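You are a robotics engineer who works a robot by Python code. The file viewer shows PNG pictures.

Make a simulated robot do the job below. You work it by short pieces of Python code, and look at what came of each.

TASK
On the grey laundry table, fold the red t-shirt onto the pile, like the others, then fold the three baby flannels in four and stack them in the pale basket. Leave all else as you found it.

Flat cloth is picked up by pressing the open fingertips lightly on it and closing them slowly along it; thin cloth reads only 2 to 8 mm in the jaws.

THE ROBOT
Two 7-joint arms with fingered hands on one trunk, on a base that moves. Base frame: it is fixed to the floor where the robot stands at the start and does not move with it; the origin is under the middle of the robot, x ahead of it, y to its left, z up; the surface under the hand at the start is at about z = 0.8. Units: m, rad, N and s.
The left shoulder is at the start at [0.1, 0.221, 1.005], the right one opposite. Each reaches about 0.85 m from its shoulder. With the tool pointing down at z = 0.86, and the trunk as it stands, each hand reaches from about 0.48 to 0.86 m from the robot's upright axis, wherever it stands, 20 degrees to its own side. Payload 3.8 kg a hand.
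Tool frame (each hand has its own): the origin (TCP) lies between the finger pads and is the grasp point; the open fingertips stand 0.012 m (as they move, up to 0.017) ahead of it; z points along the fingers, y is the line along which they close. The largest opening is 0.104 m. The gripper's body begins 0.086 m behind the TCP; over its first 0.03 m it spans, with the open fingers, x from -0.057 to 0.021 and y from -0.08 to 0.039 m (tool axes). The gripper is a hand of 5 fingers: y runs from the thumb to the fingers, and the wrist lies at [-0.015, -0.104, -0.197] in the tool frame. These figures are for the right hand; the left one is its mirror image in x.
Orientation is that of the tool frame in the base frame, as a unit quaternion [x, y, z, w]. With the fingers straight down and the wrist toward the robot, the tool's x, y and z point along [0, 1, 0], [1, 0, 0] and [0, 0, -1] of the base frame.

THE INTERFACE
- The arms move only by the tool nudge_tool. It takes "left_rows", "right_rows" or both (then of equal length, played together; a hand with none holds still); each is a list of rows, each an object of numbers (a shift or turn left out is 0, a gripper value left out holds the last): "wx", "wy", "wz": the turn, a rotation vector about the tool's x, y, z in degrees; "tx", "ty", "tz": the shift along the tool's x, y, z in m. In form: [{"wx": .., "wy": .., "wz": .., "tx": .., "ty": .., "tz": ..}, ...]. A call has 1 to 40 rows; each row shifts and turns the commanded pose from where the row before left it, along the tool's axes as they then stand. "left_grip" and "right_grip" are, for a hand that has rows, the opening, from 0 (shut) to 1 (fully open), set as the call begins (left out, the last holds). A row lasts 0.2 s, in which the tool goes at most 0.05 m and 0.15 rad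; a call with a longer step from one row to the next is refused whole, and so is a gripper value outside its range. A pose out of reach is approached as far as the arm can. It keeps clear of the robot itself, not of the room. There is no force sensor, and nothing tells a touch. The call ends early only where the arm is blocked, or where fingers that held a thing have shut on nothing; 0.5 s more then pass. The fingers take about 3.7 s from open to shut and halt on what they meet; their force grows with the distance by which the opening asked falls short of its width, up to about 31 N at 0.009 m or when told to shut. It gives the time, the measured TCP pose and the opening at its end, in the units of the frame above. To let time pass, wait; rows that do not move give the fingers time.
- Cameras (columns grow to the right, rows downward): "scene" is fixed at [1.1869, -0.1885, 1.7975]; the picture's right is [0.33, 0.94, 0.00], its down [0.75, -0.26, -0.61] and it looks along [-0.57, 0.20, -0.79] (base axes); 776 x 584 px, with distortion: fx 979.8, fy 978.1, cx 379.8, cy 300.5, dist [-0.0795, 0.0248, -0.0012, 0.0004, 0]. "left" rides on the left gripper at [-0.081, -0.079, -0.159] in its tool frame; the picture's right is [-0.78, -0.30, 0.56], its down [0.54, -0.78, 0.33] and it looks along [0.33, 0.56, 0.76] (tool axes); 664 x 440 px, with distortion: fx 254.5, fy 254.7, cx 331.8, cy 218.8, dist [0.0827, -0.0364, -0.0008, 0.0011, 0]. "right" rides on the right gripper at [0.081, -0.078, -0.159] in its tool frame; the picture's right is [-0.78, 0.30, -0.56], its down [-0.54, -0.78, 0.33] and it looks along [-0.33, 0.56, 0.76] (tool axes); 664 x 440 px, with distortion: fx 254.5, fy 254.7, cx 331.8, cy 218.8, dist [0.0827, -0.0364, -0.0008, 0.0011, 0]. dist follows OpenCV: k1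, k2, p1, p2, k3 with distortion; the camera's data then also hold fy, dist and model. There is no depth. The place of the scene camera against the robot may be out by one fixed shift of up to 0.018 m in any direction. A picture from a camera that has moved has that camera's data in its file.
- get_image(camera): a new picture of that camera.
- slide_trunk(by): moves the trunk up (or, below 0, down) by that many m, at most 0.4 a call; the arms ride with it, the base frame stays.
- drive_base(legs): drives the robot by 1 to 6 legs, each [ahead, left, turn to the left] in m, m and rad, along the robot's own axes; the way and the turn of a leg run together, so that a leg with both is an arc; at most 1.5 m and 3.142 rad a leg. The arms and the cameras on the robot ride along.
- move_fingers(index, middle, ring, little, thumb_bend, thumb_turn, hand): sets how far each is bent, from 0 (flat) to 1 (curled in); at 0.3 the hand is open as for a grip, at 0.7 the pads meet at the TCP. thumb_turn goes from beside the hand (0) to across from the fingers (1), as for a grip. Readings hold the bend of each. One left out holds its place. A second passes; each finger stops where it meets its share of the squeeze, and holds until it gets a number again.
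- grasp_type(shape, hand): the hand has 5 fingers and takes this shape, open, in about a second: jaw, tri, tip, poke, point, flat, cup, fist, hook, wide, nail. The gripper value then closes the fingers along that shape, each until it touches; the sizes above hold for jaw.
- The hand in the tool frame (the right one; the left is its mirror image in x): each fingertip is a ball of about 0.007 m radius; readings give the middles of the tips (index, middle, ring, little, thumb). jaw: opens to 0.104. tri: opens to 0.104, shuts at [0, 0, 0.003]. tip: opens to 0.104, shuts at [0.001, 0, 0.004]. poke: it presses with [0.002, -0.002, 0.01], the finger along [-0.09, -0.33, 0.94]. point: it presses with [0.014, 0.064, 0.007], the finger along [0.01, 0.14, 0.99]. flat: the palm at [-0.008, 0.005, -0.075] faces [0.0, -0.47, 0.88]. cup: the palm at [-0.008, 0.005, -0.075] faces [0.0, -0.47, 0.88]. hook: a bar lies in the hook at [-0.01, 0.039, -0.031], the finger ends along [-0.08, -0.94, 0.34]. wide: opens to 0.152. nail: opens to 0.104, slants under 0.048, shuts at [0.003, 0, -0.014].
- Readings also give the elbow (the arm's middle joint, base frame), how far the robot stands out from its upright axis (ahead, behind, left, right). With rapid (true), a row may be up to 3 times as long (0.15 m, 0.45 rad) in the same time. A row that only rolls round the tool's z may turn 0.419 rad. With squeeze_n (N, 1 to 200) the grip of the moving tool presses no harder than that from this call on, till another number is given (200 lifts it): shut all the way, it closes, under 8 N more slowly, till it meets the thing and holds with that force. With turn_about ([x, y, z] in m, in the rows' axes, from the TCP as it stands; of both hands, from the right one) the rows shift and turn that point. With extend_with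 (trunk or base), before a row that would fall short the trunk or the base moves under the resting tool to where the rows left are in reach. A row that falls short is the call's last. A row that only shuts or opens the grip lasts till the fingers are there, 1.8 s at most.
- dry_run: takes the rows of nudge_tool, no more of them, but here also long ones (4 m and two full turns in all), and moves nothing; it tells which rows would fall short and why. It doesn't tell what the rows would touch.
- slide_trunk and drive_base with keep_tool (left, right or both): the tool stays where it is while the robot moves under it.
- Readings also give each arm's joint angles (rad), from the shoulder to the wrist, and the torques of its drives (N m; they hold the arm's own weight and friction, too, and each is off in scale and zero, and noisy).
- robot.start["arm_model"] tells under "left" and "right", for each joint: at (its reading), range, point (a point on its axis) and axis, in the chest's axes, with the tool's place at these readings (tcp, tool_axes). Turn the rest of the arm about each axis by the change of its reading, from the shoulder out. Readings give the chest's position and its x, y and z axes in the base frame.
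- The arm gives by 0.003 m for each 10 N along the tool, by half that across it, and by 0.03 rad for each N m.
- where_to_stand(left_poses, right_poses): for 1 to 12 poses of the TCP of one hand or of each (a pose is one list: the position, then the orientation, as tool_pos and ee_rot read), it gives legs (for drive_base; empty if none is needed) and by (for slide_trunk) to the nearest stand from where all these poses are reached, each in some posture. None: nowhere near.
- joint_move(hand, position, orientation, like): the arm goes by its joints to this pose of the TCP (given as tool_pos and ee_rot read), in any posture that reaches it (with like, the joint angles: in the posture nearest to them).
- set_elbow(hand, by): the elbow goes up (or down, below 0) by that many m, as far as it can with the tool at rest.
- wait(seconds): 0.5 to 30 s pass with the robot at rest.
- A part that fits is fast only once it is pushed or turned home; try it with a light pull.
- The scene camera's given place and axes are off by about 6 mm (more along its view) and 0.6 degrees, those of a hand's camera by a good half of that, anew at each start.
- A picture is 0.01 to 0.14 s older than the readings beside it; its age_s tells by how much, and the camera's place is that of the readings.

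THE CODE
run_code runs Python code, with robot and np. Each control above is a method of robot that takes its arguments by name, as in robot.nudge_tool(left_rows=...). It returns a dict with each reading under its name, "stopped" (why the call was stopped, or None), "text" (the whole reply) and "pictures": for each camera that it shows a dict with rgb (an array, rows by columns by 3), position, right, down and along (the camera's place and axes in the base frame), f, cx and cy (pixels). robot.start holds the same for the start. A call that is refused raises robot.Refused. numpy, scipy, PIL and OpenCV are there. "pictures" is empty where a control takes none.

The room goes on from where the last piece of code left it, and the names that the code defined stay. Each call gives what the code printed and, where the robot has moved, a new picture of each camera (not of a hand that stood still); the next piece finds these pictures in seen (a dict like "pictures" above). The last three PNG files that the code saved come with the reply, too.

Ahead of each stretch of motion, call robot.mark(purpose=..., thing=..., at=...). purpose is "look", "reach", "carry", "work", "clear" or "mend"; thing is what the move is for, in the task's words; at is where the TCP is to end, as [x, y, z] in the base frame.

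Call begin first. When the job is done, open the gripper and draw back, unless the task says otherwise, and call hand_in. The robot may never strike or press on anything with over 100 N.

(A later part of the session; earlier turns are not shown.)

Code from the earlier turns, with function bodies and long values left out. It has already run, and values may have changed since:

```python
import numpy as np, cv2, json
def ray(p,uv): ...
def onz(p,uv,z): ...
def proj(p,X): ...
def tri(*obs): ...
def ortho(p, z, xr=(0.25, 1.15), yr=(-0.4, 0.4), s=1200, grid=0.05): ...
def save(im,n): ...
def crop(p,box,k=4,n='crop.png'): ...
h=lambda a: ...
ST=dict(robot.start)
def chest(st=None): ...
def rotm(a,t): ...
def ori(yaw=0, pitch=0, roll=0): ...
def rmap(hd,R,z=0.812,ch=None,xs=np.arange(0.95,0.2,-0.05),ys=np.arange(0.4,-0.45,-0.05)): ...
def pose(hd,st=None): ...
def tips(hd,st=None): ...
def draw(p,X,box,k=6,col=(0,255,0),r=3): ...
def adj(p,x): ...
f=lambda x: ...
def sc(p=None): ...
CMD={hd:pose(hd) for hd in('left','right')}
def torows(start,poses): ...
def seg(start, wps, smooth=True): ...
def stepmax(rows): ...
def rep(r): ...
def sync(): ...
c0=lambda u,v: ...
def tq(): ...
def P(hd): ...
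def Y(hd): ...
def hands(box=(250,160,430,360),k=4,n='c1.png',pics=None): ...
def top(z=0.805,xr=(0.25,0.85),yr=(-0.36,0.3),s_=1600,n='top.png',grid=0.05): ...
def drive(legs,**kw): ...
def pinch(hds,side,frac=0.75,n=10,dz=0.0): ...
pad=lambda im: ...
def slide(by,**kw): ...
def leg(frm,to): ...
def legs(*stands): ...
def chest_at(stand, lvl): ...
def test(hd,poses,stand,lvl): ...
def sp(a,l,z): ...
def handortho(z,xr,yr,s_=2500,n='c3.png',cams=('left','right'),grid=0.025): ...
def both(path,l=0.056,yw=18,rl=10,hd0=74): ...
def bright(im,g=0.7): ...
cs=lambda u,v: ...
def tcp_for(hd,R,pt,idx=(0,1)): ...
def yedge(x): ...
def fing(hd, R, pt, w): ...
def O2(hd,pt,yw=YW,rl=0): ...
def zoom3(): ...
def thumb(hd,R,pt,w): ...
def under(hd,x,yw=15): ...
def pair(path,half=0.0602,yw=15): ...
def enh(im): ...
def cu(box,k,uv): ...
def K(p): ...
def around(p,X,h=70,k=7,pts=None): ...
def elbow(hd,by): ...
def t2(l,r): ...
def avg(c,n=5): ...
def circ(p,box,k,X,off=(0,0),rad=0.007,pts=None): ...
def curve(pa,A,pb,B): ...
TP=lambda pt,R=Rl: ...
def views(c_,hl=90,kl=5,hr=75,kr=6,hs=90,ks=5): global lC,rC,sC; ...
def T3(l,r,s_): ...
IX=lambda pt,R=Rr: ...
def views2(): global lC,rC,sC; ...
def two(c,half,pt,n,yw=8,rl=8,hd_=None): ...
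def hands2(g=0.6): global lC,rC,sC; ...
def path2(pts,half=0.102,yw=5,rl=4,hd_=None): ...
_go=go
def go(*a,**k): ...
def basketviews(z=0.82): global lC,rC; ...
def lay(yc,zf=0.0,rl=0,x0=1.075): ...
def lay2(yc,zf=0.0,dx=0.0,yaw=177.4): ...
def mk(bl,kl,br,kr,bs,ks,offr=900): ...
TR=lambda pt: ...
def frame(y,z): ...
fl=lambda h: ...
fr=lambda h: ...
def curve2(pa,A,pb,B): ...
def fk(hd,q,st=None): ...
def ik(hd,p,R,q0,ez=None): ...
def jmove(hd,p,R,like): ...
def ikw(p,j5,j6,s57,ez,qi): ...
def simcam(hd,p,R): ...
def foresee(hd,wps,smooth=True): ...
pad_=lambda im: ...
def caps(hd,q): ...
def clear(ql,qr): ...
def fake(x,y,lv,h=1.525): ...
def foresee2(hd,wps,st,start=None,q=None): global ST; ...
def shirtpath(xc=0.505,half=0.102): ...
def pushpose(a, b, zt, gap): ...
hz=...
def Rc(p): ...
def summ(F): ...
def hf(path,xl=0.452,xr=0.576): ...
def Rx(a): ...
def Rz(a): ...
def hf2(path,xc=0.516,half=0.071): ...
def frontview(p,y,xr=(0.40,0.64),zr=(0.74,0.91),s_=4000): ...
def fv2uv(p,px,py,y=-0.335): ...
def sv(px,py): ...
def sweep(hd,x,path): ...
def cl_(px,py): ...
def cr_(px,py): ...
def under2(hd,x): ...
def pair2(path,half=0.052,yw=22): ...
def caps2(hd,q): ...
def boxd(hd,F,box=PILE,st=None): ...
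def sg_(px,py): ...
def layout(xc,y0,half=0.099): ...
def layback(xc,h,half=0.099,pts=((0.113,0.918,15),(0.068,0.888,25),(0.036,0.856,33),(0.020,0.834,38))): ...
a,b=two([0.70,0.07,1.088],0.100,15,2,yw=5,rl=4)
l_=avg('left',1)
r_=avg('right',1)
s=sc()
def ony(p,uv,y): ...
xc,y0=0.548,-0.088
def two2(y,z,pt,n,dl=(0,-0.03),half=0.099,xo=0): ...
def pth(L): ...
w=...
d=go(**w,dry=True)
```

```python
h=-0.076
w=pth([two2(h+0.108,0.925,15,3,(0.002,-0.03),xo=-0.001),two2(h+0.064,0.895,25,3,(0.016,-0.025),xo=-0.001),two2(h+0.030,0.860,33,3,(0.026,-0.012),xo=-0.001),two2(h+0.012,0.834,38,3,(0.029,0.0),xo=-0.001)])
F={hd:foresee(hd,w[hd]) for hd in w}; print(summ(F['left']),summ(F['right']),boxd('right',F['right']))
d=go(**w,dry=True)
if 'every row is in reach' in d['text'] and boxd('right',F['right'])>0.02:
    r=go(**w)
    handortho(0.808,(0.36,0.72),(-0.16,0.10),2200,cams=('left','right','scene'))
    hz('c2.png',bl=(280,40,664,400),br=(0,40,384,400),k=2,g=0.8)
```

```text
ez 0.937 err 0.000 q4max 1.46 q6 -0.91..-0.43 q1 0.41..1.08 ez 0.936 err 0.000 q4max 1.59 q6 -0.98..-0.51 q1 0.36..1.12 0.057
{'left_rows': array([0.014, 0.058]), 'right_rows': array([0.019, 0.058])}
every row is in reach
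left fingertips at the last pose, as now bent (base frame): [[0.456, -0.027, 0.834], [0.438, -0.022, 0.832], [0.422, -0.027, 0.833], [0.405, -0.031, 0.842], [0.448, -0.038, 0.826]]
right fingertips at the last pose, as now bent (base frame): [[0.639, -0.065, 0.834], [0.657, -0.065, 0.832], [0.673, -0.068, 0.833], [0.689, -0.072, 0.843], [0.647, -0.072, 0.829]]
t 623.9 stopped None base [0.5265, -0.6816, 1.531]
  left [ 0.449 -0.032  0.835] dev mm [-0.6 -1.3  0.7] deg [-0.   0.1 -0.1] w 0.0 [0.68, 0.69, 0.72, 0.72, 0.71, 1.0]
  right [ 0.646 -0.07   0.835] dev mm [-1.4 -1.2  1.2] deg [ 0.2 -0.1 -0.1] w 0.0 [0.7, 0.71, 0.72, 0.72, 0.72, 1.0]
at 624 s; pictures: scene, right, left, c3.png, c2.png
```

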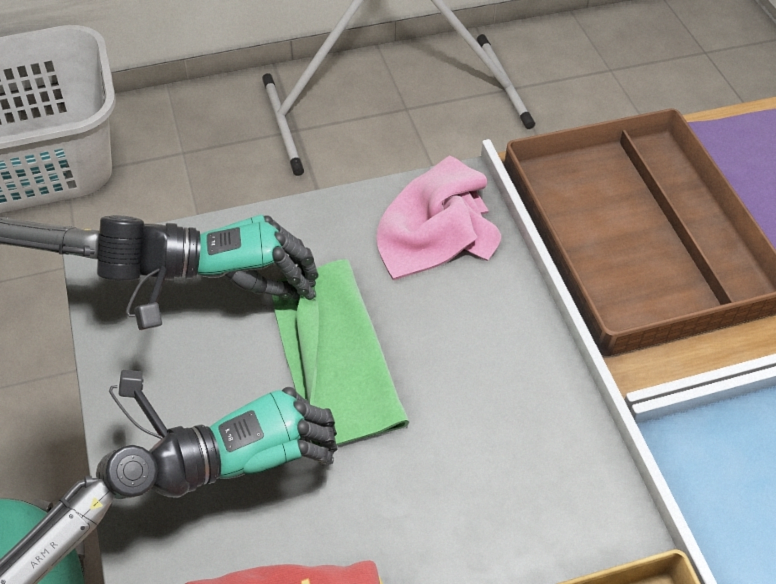

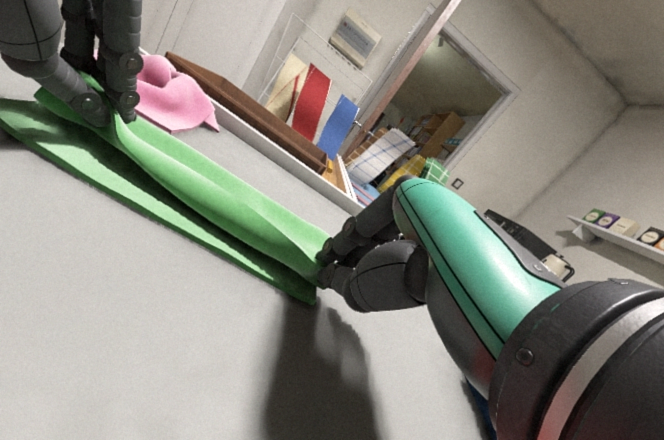

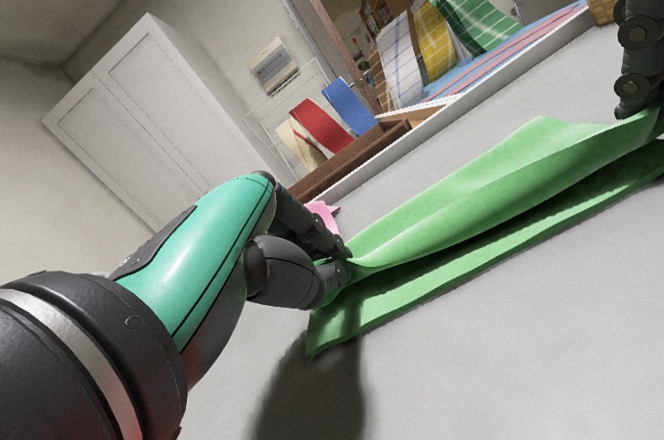

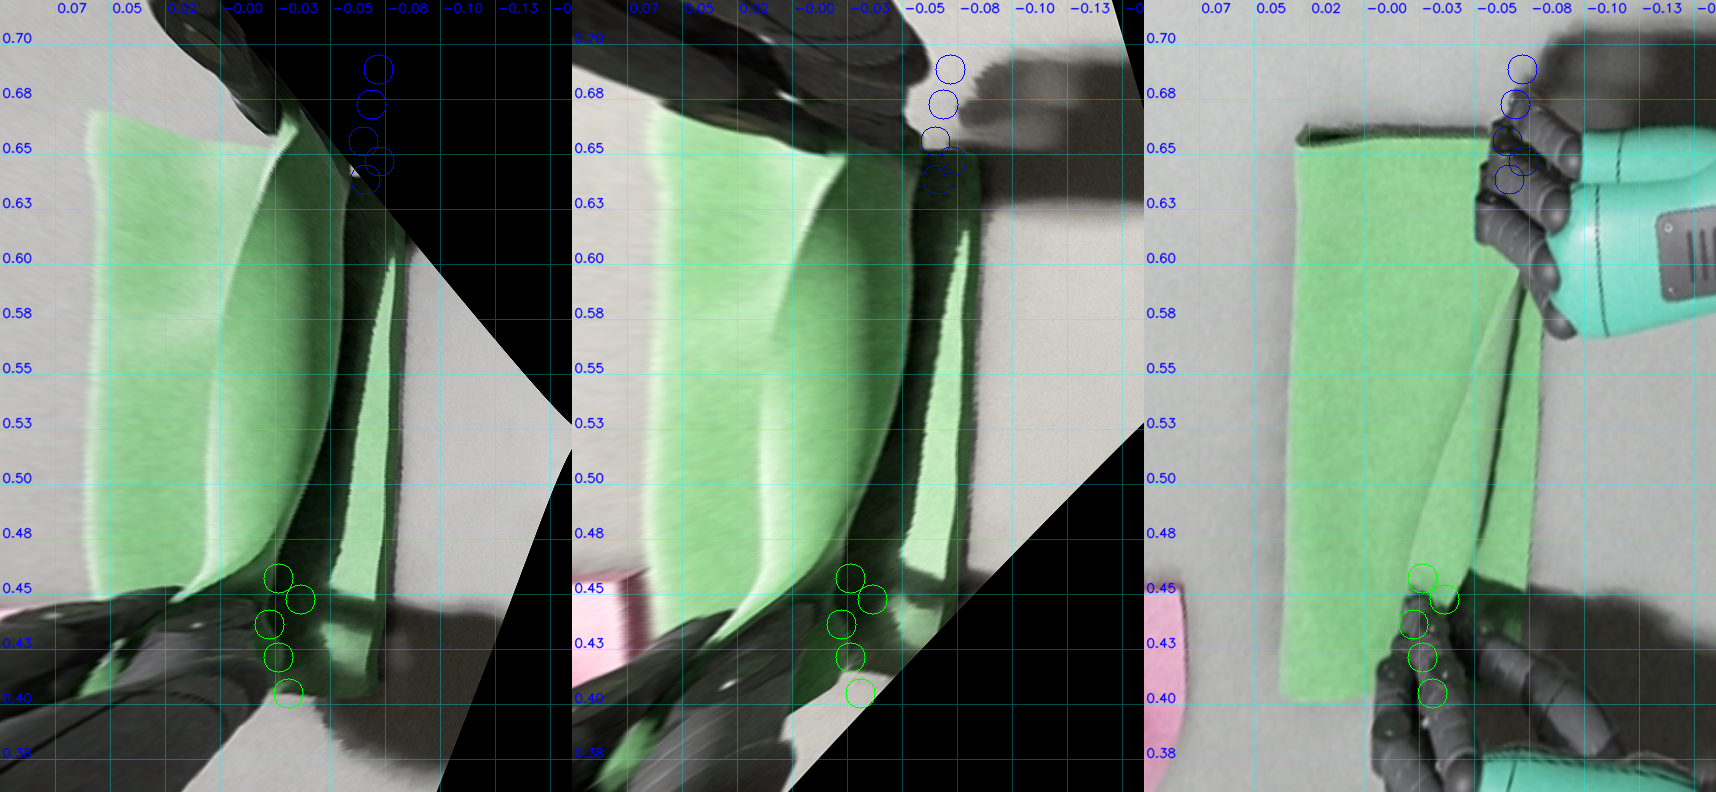

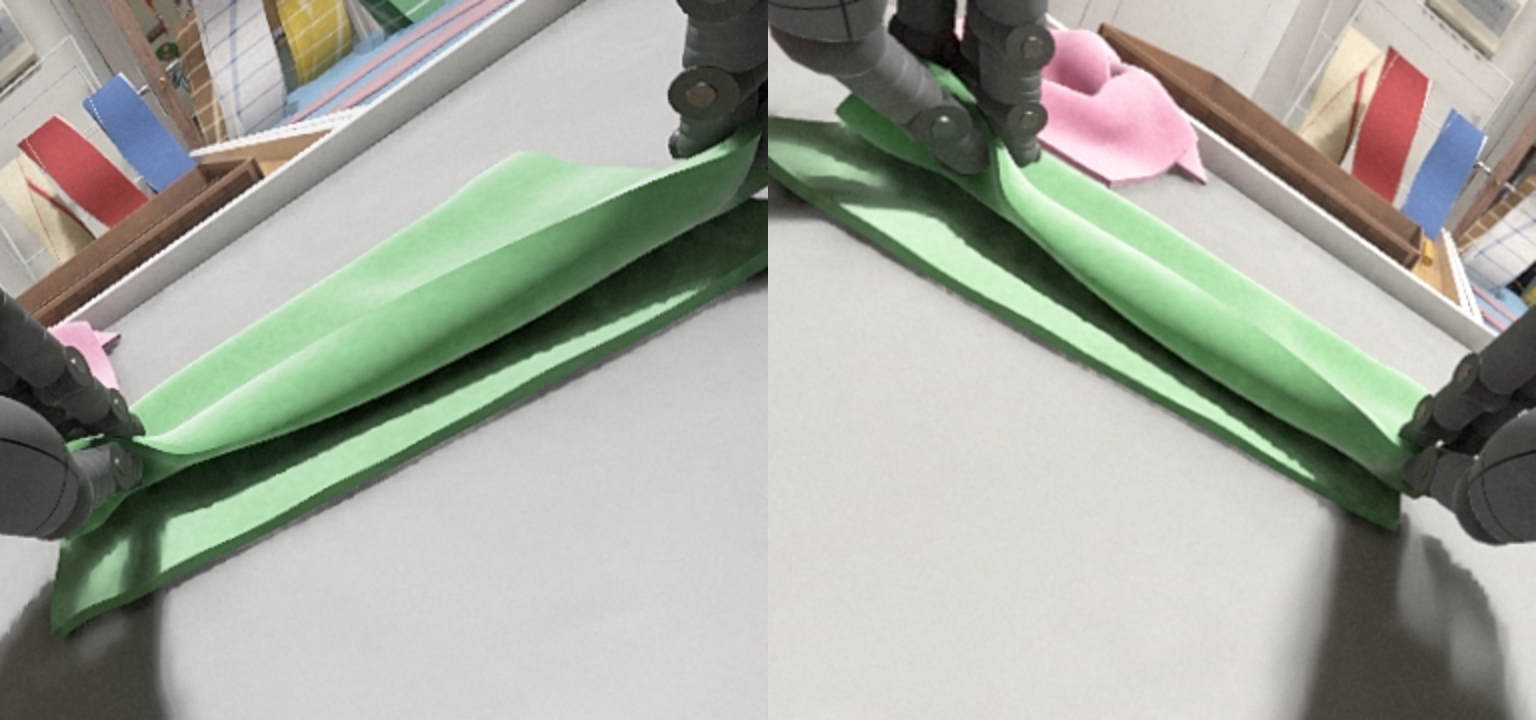

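```python
robot.mark(purpose='clear',thing='green flannel',at=[0.646,-0.11,0.85])
pl=P('left')+[0,-0.003,-0.005]; pr=P('right')+[0,-0.001,-0.006]
wl=[(pl,None,2)]; wr=[(pr,None,2)]
r=go(left=wl,right=wr)
r=go(left=[(pl+0.016*Y('left'),None,6),(pl+0.016*Y('left'),None,1)],right=[(pr+0.012*Y('right'),None,4),(pr+0.012*Y('right'),None,3)],lg=0.032/0.104,rg=0.024/0.104,smooth=False)
print(tips('left'),tips('right'))
hz('c2.png',bl=(280,40,664,400),br=(0,40,384,400),k=2,g=0.8)
s=sc(); save(bright(crop(s,(230,230,430,470),4,None),0.9),'c1.png')
```

```text
t 624.8 stopped None base [0.5264, -0.6816, 1.531]
  left [ 0.449 -0.035  0.83 ] dev mm [-0.2 -1.7  0.6] deg [-0.   0.1 -0.1] w 0.0 [0.68, 0.69, 0.72, 0.72, 0.71, 1.0]
  right [ 0.646 -0.07   0.83 ] dev mm [-0.9 -0.8  1.6] deg [ 0.2 -0.1 -0.1] w 0.0 [0.7, 0.71, 0.72, 0.72, 0.72, 1.0]
t 626.4 stopped None base [0.5264, -0.6816, 1.531]
  left [ 0.45  -0.022  0.84 ] dev mm [-0.5 -1.2  0.7] deg [-0.   0.1 -0.1] w 0.0339 [0.58, 0.57, 0.58, 0.58, 0.57, 1.0]
  right [ 0.646 -0.061  0.837] dev mm [-1.  -0.9  1.2] deg [ 0.2 -0.1 -0.1] w 0.0266 [0.61, 0.61, 0.61, 0.61, 0.6, 1.0]
[[ 0.46  -0.003  0.851]
 [ 0.443  0.     0.851]
 [ 0.426  0.002  0.853]
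 [ 0.409 -0.002  0.862]
 [ 0.447 -0.039  0.822]] [[ 0.639 -0.044  0.846]
 [ 0.655 -0.043  0.845]
 [ 0.673 -0.043  0.847]
 [ 0.689 -0.047  0.856]
 [ 0.646 -0.075  0.822]]
at 627 s; pictures: scene, right, left, c2.png, c1.png
```

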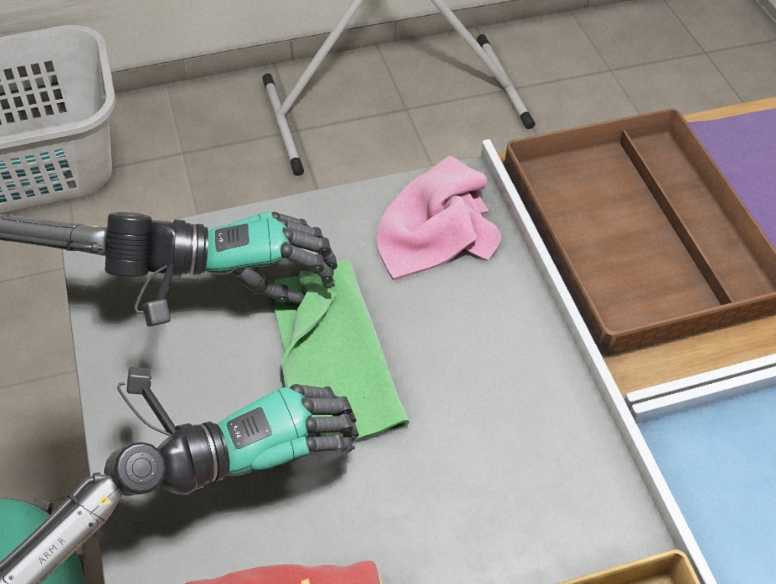

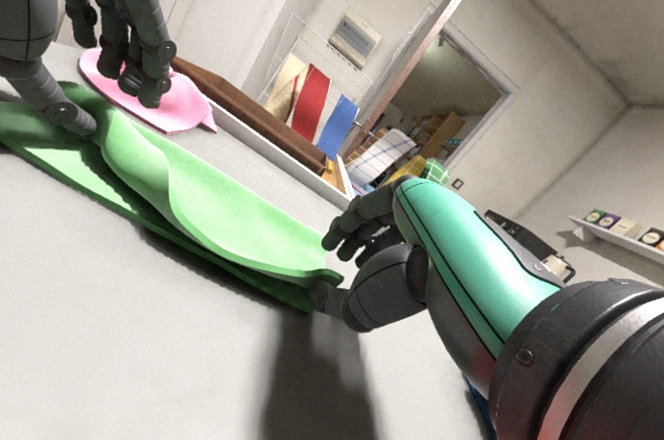

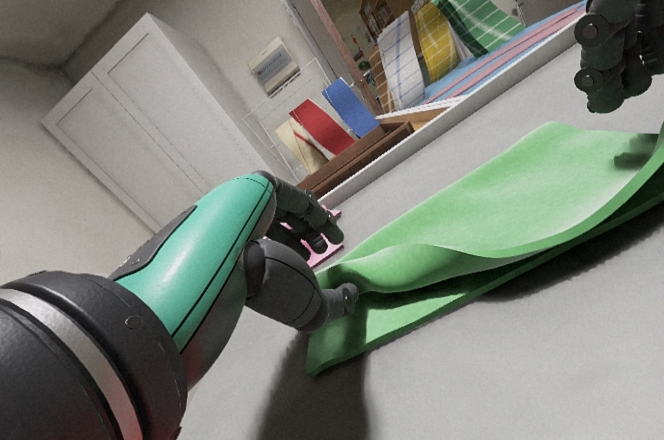

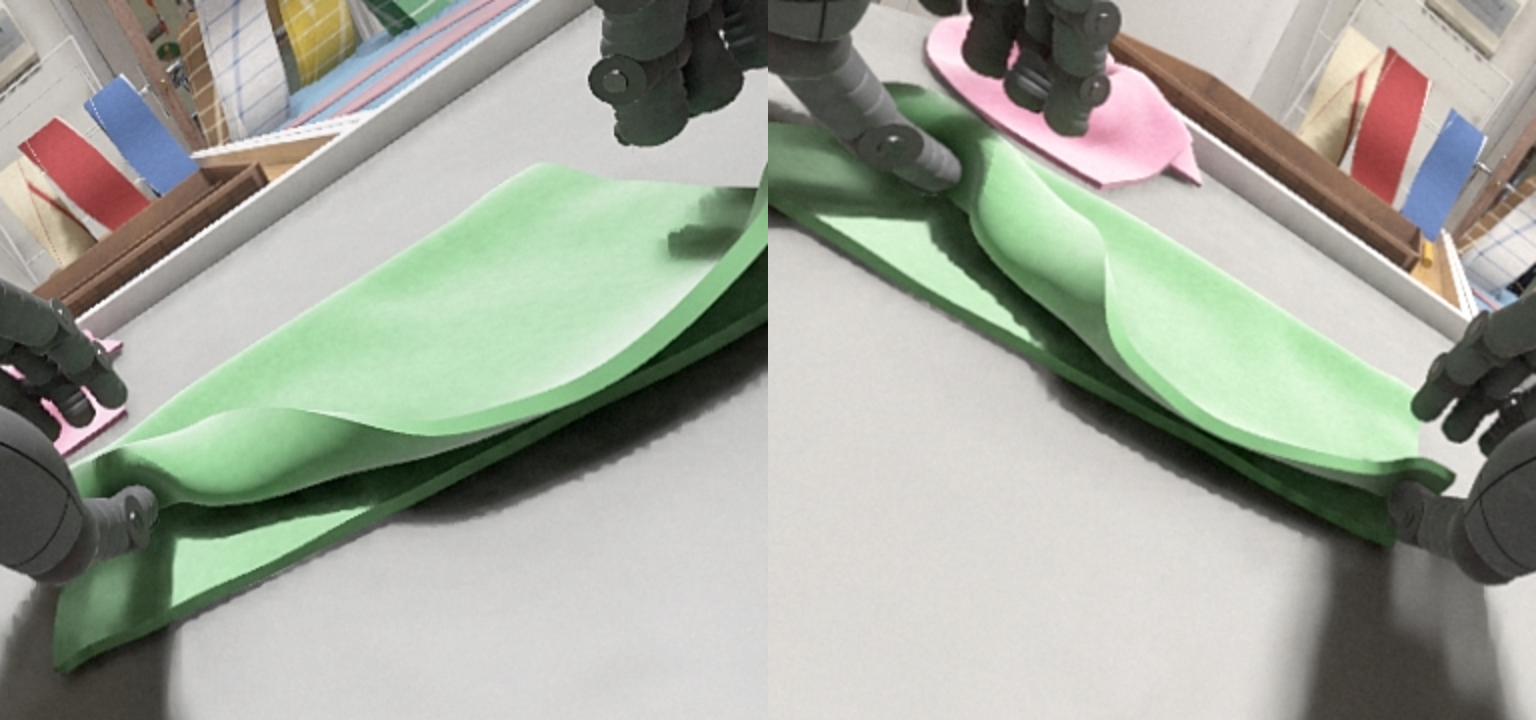

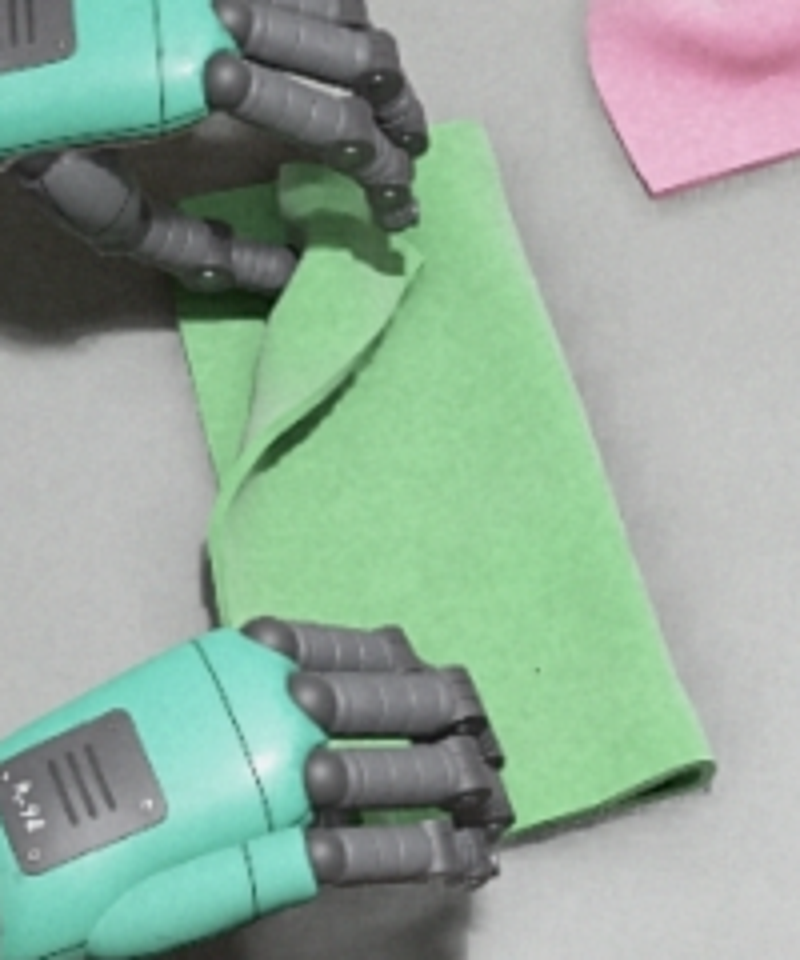

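```python
import inspect
print(P('left'), P('right'))
print(tips('left')); print(tips('right'))
```

```text
[ 0.451 -0.021  0.839] [ 0.647 -0.06   0.835]
[[ 0.46  -0.003  0.851]
 [ 0.443  0.     0.851]
 [ 0.426  0.002  0.853]
 [ 0.409 -0.002  0.862]
 [ 0.447 -0.039  0.822]]
[[ 0.639 -0.044  0.846]
 [ 0.655 -0.043  0.845]
 [ 0.673 -0.043  0.847]
 [ 0.689 -0.047  0.856]
 [ 0.646 -0.075  0.822]]
at 627 s; pictures: none, as the robot has not moved
```

```python
s=top(0.808,(0.25,0.75),(-0.15,0.3),2000,'top.png')
l_=avg('left',2); r_=avg('right',2)
save(np.hstack([bright(l_['rgb'],0.6),bright(r_['rgb'],0.6)]),'c1.png')
save(s['rgb'],'c2.png')
```

```text
at 627 s; pictures: top.png, c1.png, c2.png
```

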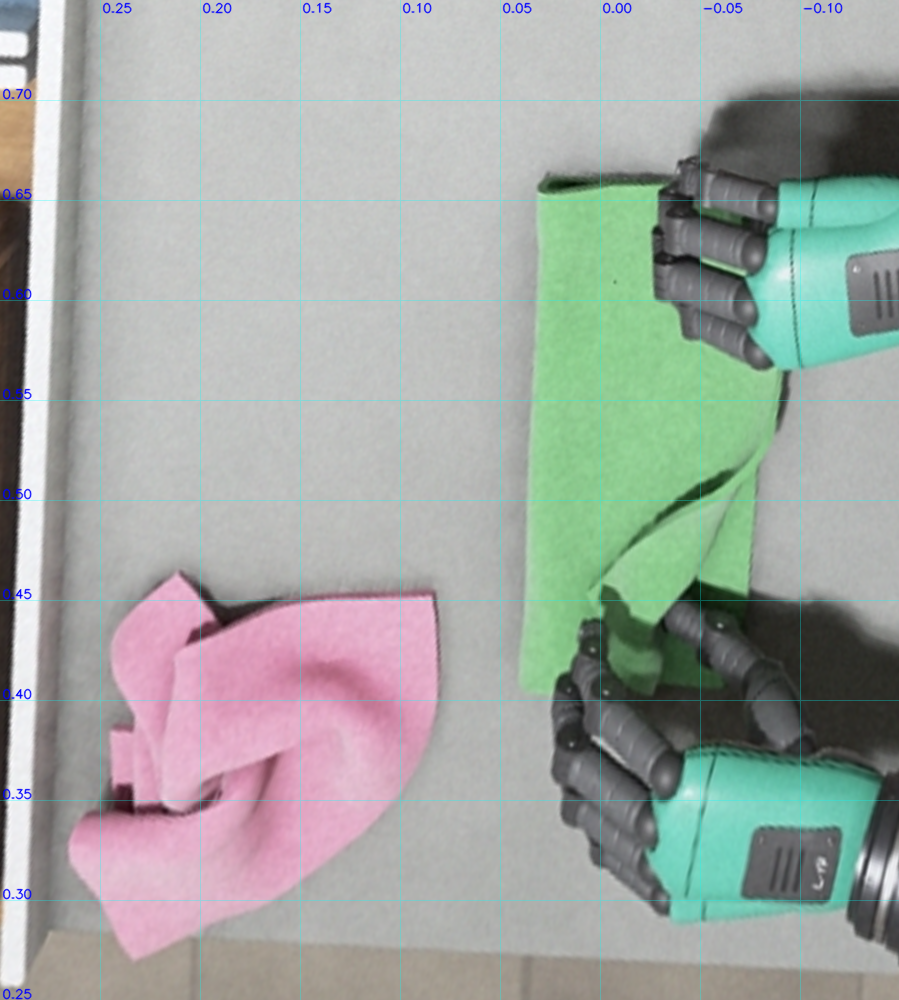

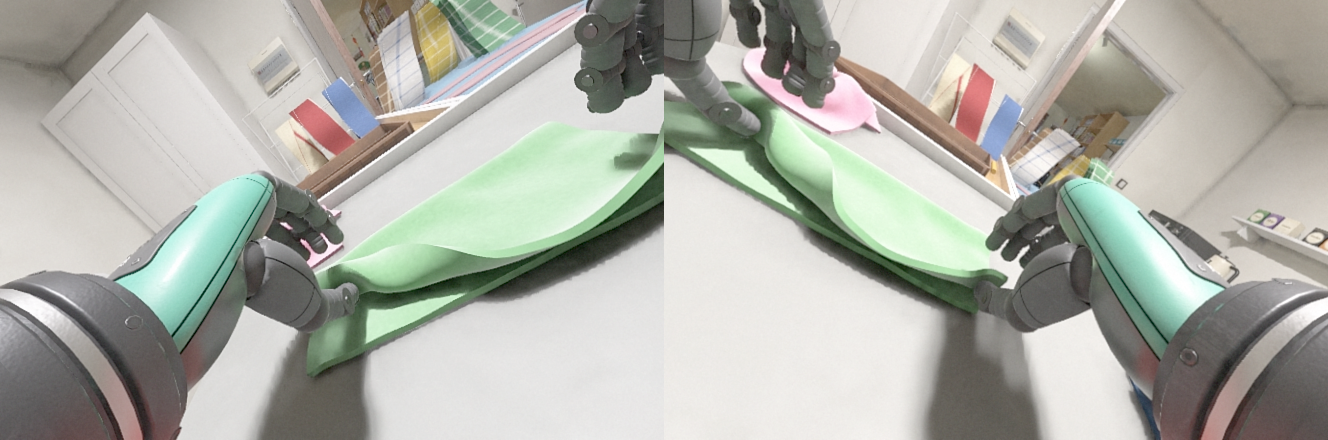

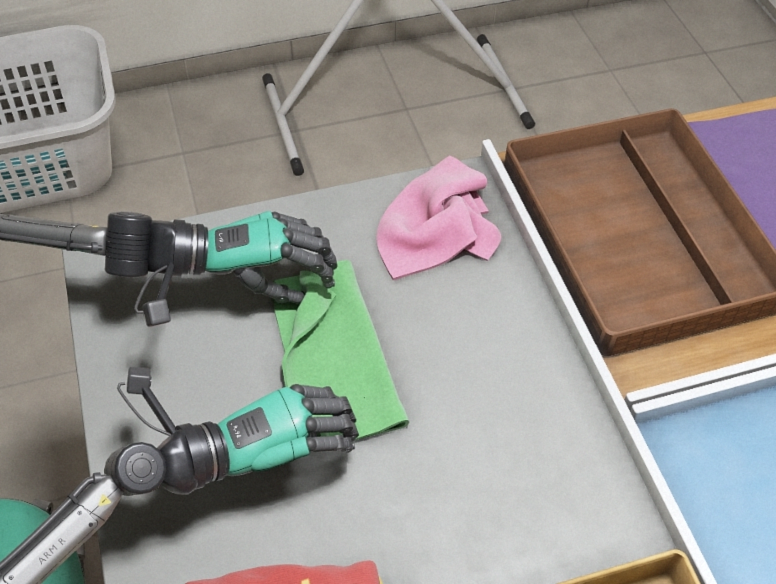

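```python
s=avg('scene',6)
save(np.hstack([bright(crop(s,(250,230,380,380),6,None),0.8)]),'c2.png')
save(np.hstack([bright(crop(l_,(280,200,520,390),4,None),0.8)]),'c1.png')
save(np.hstack([bright(crop(r_,(0,40,240,260),4,None),0.8)]),'c3.png')
```

```text
at 627 s; pictures: c2.png, c1.png, c3.png
```

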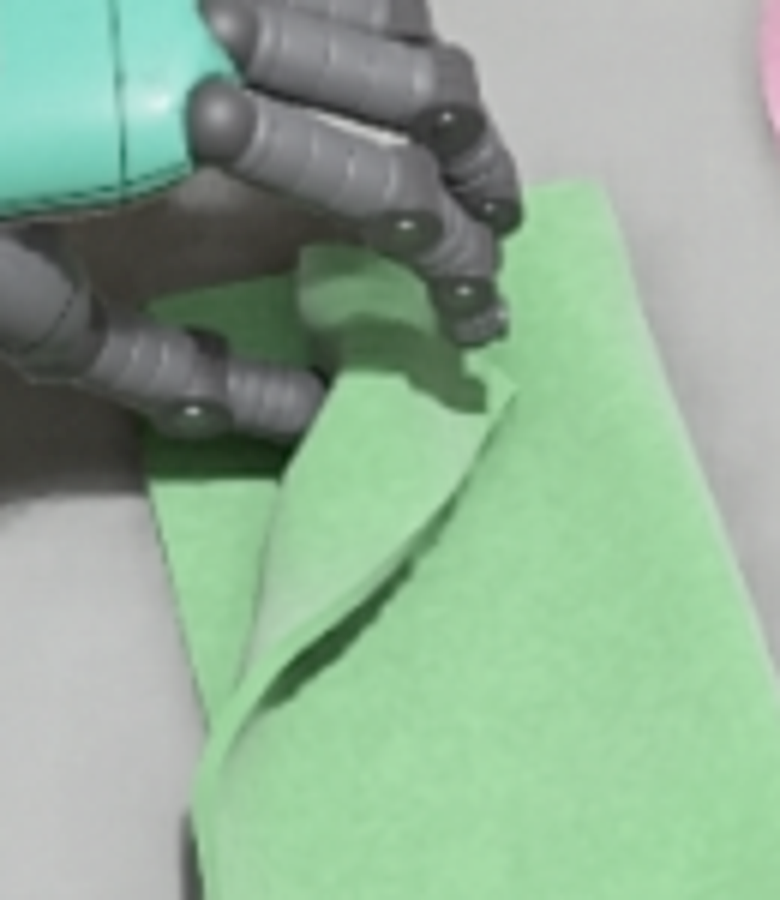

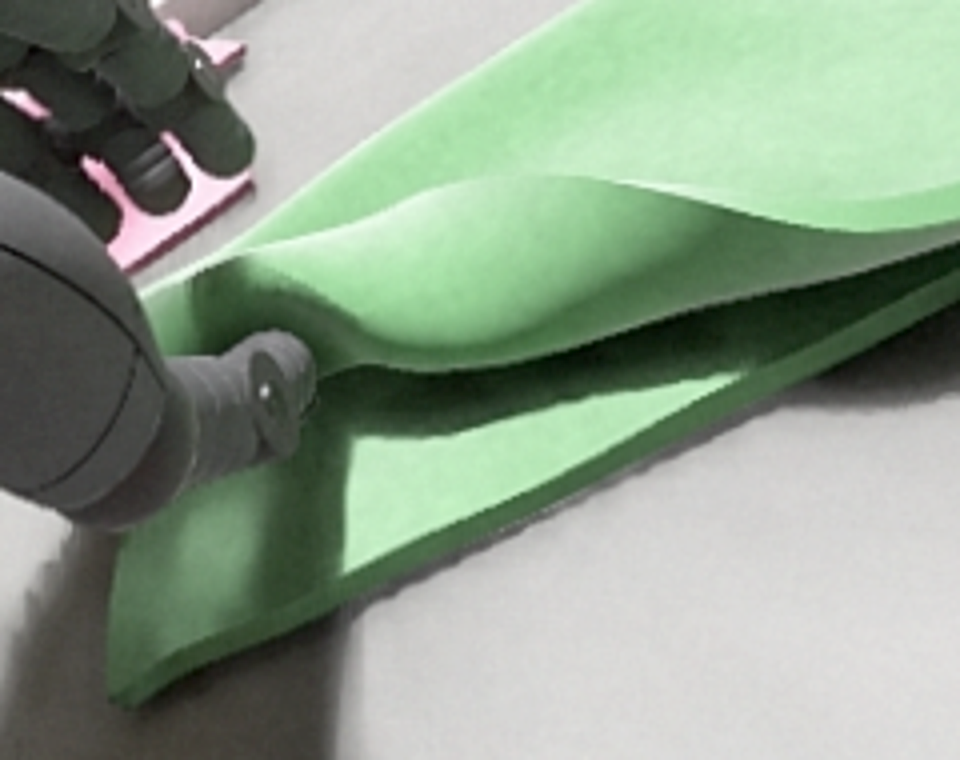

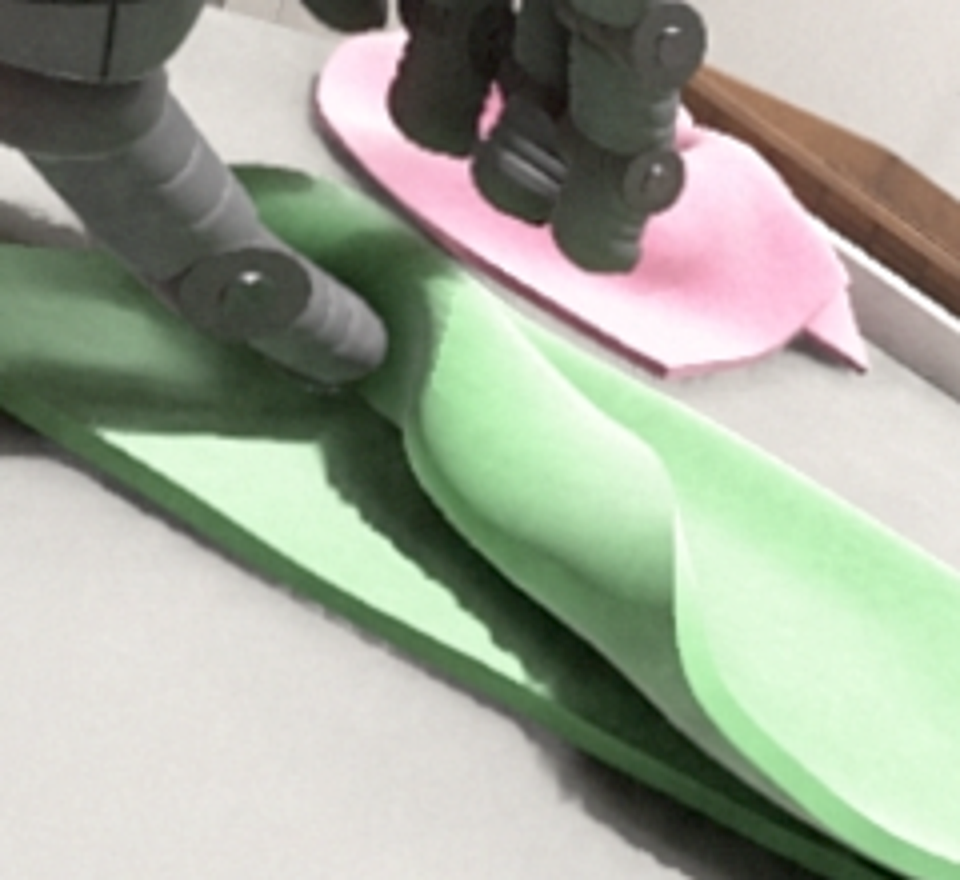

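```python
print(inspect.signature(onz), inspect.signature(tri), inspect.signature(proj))
for (u,v),z in [((518,388),0.82),((430,510),0.828),((330,610),0.83),((205,760),0.822),((300,250),0.822),((148,300),0.807),((598,182),0.812)]:
    print(np.round(onz(s,(250+u/6,230+v/6),z),3))
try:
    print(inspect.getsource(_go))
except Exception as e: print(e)
print(ST['left_joint angles'],ST['right_joint angles'])
```

```text
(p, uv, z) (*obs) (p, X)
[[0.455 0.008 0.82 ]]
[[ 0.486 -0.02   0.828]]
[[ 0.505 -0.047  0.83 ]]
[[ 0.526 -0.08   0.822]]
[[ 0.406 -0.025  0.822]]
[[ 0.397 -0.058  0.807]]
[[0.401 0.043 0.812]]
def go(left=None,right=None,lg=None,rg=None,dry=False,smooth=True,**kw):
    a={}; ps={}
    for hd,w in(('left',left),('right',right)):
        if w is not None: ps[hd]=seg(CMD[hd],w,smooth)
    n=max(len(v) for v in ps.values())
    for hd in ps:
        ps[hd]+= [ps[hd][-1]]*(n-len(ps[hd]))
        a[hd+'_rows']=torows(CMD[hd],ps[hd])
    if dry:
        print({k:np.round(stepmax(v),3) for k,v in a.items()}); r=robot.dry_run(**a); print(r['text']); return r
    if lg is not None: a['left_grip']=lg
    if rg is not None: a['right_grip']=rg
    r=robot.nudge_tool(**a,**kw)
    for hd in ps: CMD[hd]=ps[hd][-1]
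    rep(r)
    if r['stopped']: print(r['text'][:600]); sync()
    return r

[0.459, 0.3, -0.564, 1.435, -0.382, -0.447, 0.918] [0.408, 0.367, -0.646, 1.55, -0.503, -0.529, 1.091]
at 627 s; pictures: none, as the robot has not moved
```

```python
def mid(R,pt,w,hd='left'):
    sx=0.011 if hd=='left' else -0.011
    return np.array(pt,float)-R@np.array([sx,w/2+0.007,0.004])
RL=ori(52,1,0); w=0.07
pl,Rl=CMD['left']; pr,Rr=CMD['right']
WL=[(pl+[0,-0.008,0.012],Rl,2),(mid(ori(62,12),(0.48,0.006,0.868),w),ori(62,12),5),(mid(RL,(0.485,0.004,0.84),w),RL,3),(mid(RL,(0.485,0.004,0.824),w),RL,3)]
WR=[(pr+[0,-0.026,0.002],Rr,3),(np.array([0.655,-0.095,0.885]),ori(110,28),5),(np.array([0.665,-0.06,0.915]),ori(140,16),5)]
for hd,W in(('left',WL),('right',WR)):
    F=foresee(hd,W); print(hd,summ(F),boxd(hd,F)); print(np.round(F[-1,4:],2))
F=foresee('right',WR+[(np.array([0.655,-0.02,0.87]),ori(177,10),6),(np.array([0.655,-0.02,0.817]),ori(177,10),4)]); print(summ(F),boxd('right',F),np.round(F[-1],2))
print([ (j['range']) for j in robot.start['arm_model']['right']['joints']] if 'joints' in robot.start['arm_model']['right'] else robot.start['arm_model']['right'].keys())
go(left=WL,right=WR,dry=True)
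```

```text
left ez 0.945 err 0.000 q4max 1.51 q6 -0.94..-0.46 q1 0.45..1.02 0.266
[ 1.01  0.37 -0.94  1.08  0.96 -0.9  -0.13]
right ez 0.939 err 0.000 q4max 1.78 q6 -0.76..-0.50 q1 0.34..1.09 0.058
[ 1.09  0.68 -1.05  1.32  1.58 -0.76 -0.59]
ez 0.939 err 0.237 q4max 1.78 q6 -1.26..-0.50 q1 0.34..1.37 0.057 [ 0.76 -0.38  1.11  0.24  1.28  0.09 -0.96  0.19  1.79 -1.12 -1.76]
dict_keys(['at', 'range', 'point', 'axis', 'slides', 'tcp', 'tool_axes'])
{'left_rows': array([0.008, 0.112]), 'right_rows': array([0.012, 0.113])}
every row is in reach
left fingertips at the last pose, as now bent (base frame): [[0.487, -0.023, 0.825], [0.474, -0.012, 0.826], [0.461, -0.002, 0.829], [0.449, 0.009, 0.841], [0.453, -0.056, 0.825]]
right fingertips at the last pose, as now bent (base frame): [[0.646, -0.053, 0.917], [0.657, -0.04, 0.918], [0.668, -0.027, 0.921], [0.678, -0.017, 0.933], [0.679, -0.073, 0.907]]
at 627 s; pictures: scene
```

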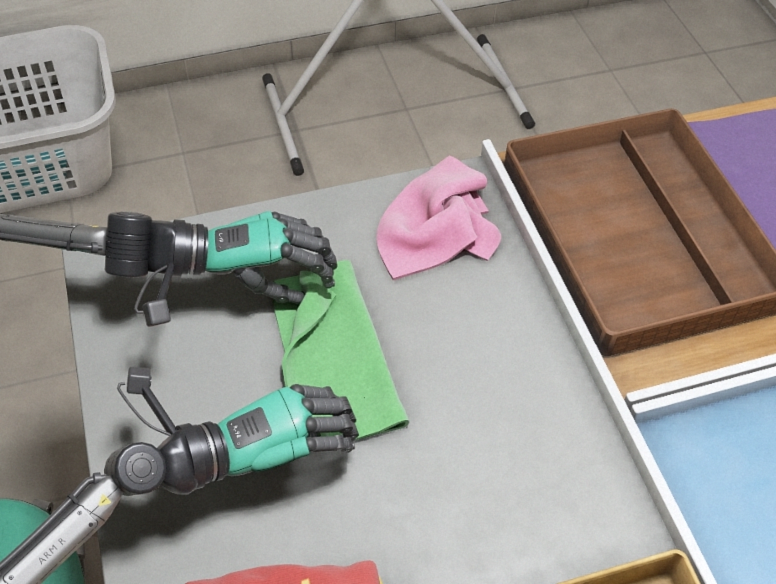

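```python
WR=[(pr+[0,-0.026,0.002],Rr,3),(np.array([0.652,-0.092,0.875]),ori(103,30),5),(np.array([0.655,-0.075,0.90]),ori(115,22),5)]
robot.mark(purpose='mend',thing='green flannel (turned-back corner)',at=list(map(float,WL[-1][0])))
r=go(left=WL,right=WR,lg=0.66)
print(tips('left'))
s=avg('scene',4); l_=avg('left',2); r_=avg('right',2)
save(bright(crop(s,(230,210,430,450),4,None),0.8),'c2.png')
save(np.hstack([bright(l_['rgb'],0.7),bright(r_['rgb'],0.7)]),'c1.png')
```

```text
t 629.6 stopped None base [0.5265, -0.6816, 1.531]
  left [ 0.467 -0.037  0.828] dev mm [-0.6 -1.4  0.6] deg [-0.2 -0.1 -0.1] w 0.0679 [0.44, 0.44, 0.44, 0.44, 0.44, 0.99]
  right [ 0.654 -0.075  0.901] dev mm [-1.2 -0.5  0.8] deg [-0.1  0.2 -0. ] w 0.0266 [0.61, 0.61, 0.61, 0.61, 0.6, 1.0]
[[ 0.497 -0.009  0.825]
 [ 0.485  0.003  0.825]
 [ 0.471  0.013  0.828]
 [ 0.46   0.022  0.841]
 [ 0.44  -0.071  0.824]]
at 630 s; pictures: scene, right, left, c2.png, c1.png
```

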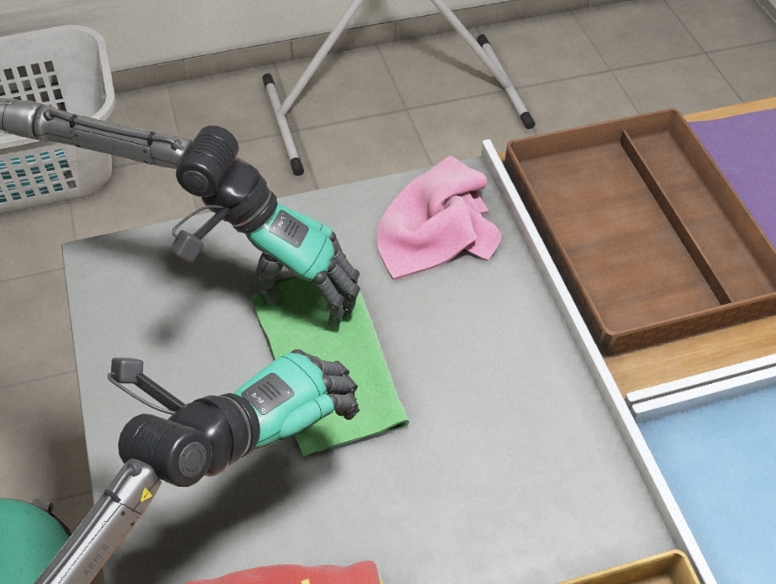

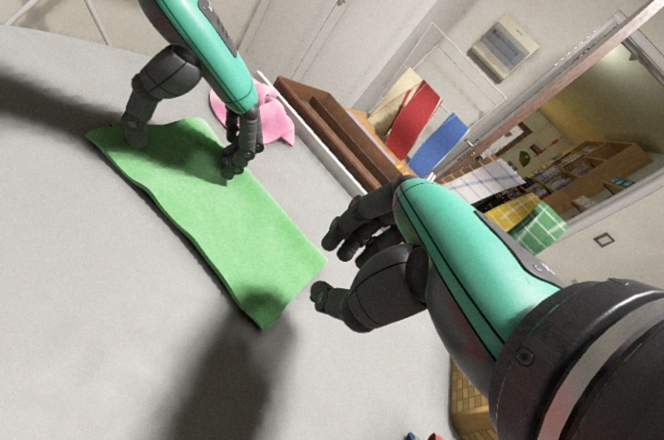

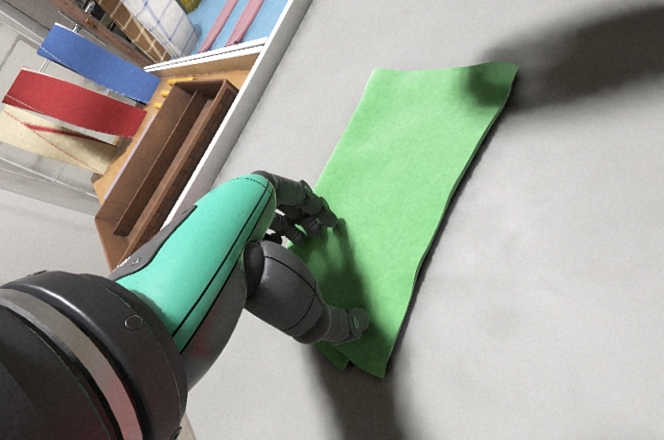

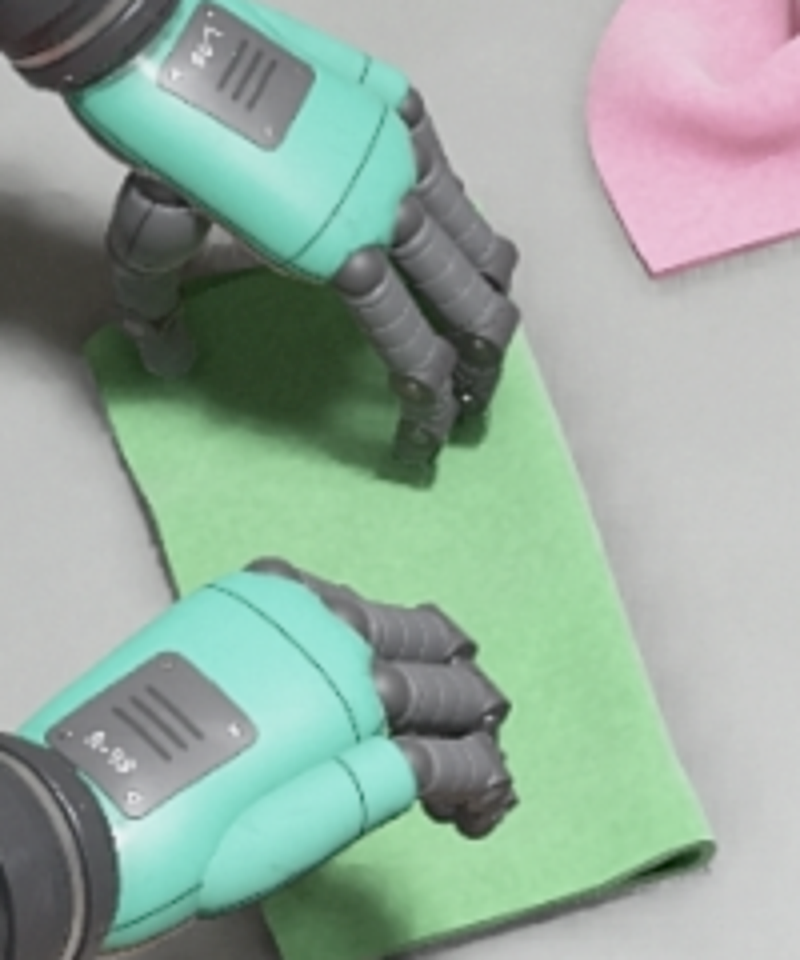

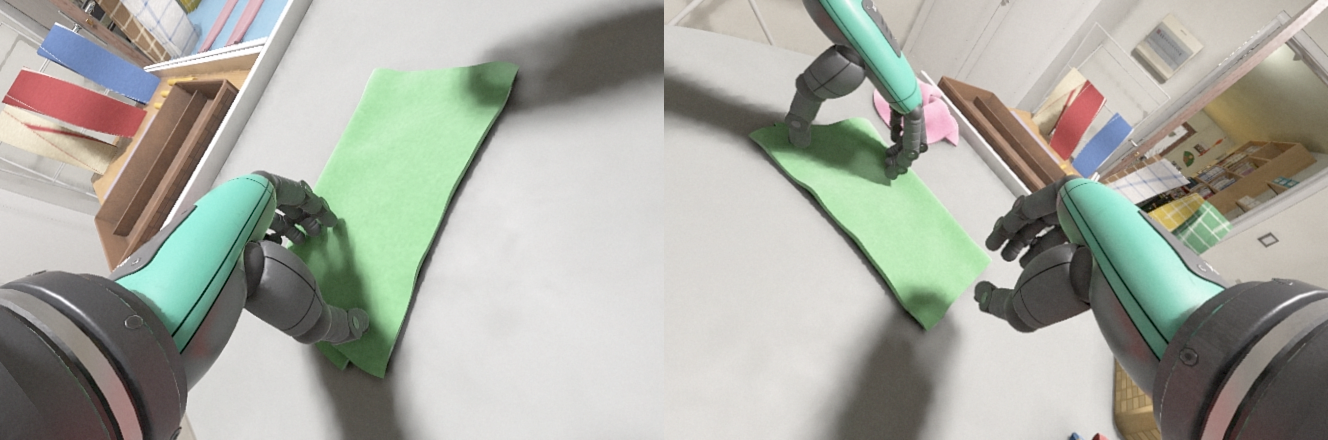

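```python
handortho(0.811,(0.36,0.70),(-0.14,0.08),2600,'c3.png',cams=('left','right','scene'))
save(bright(crop(l_,(290,260,430,400),6,None),0.7),'c1.png')
save(bright(crop(s,(270,380,430,470),7,None),0.8),'c2.png')
```

```text
at 630 s; pictures: c3.png, c1.png, c2.png
```

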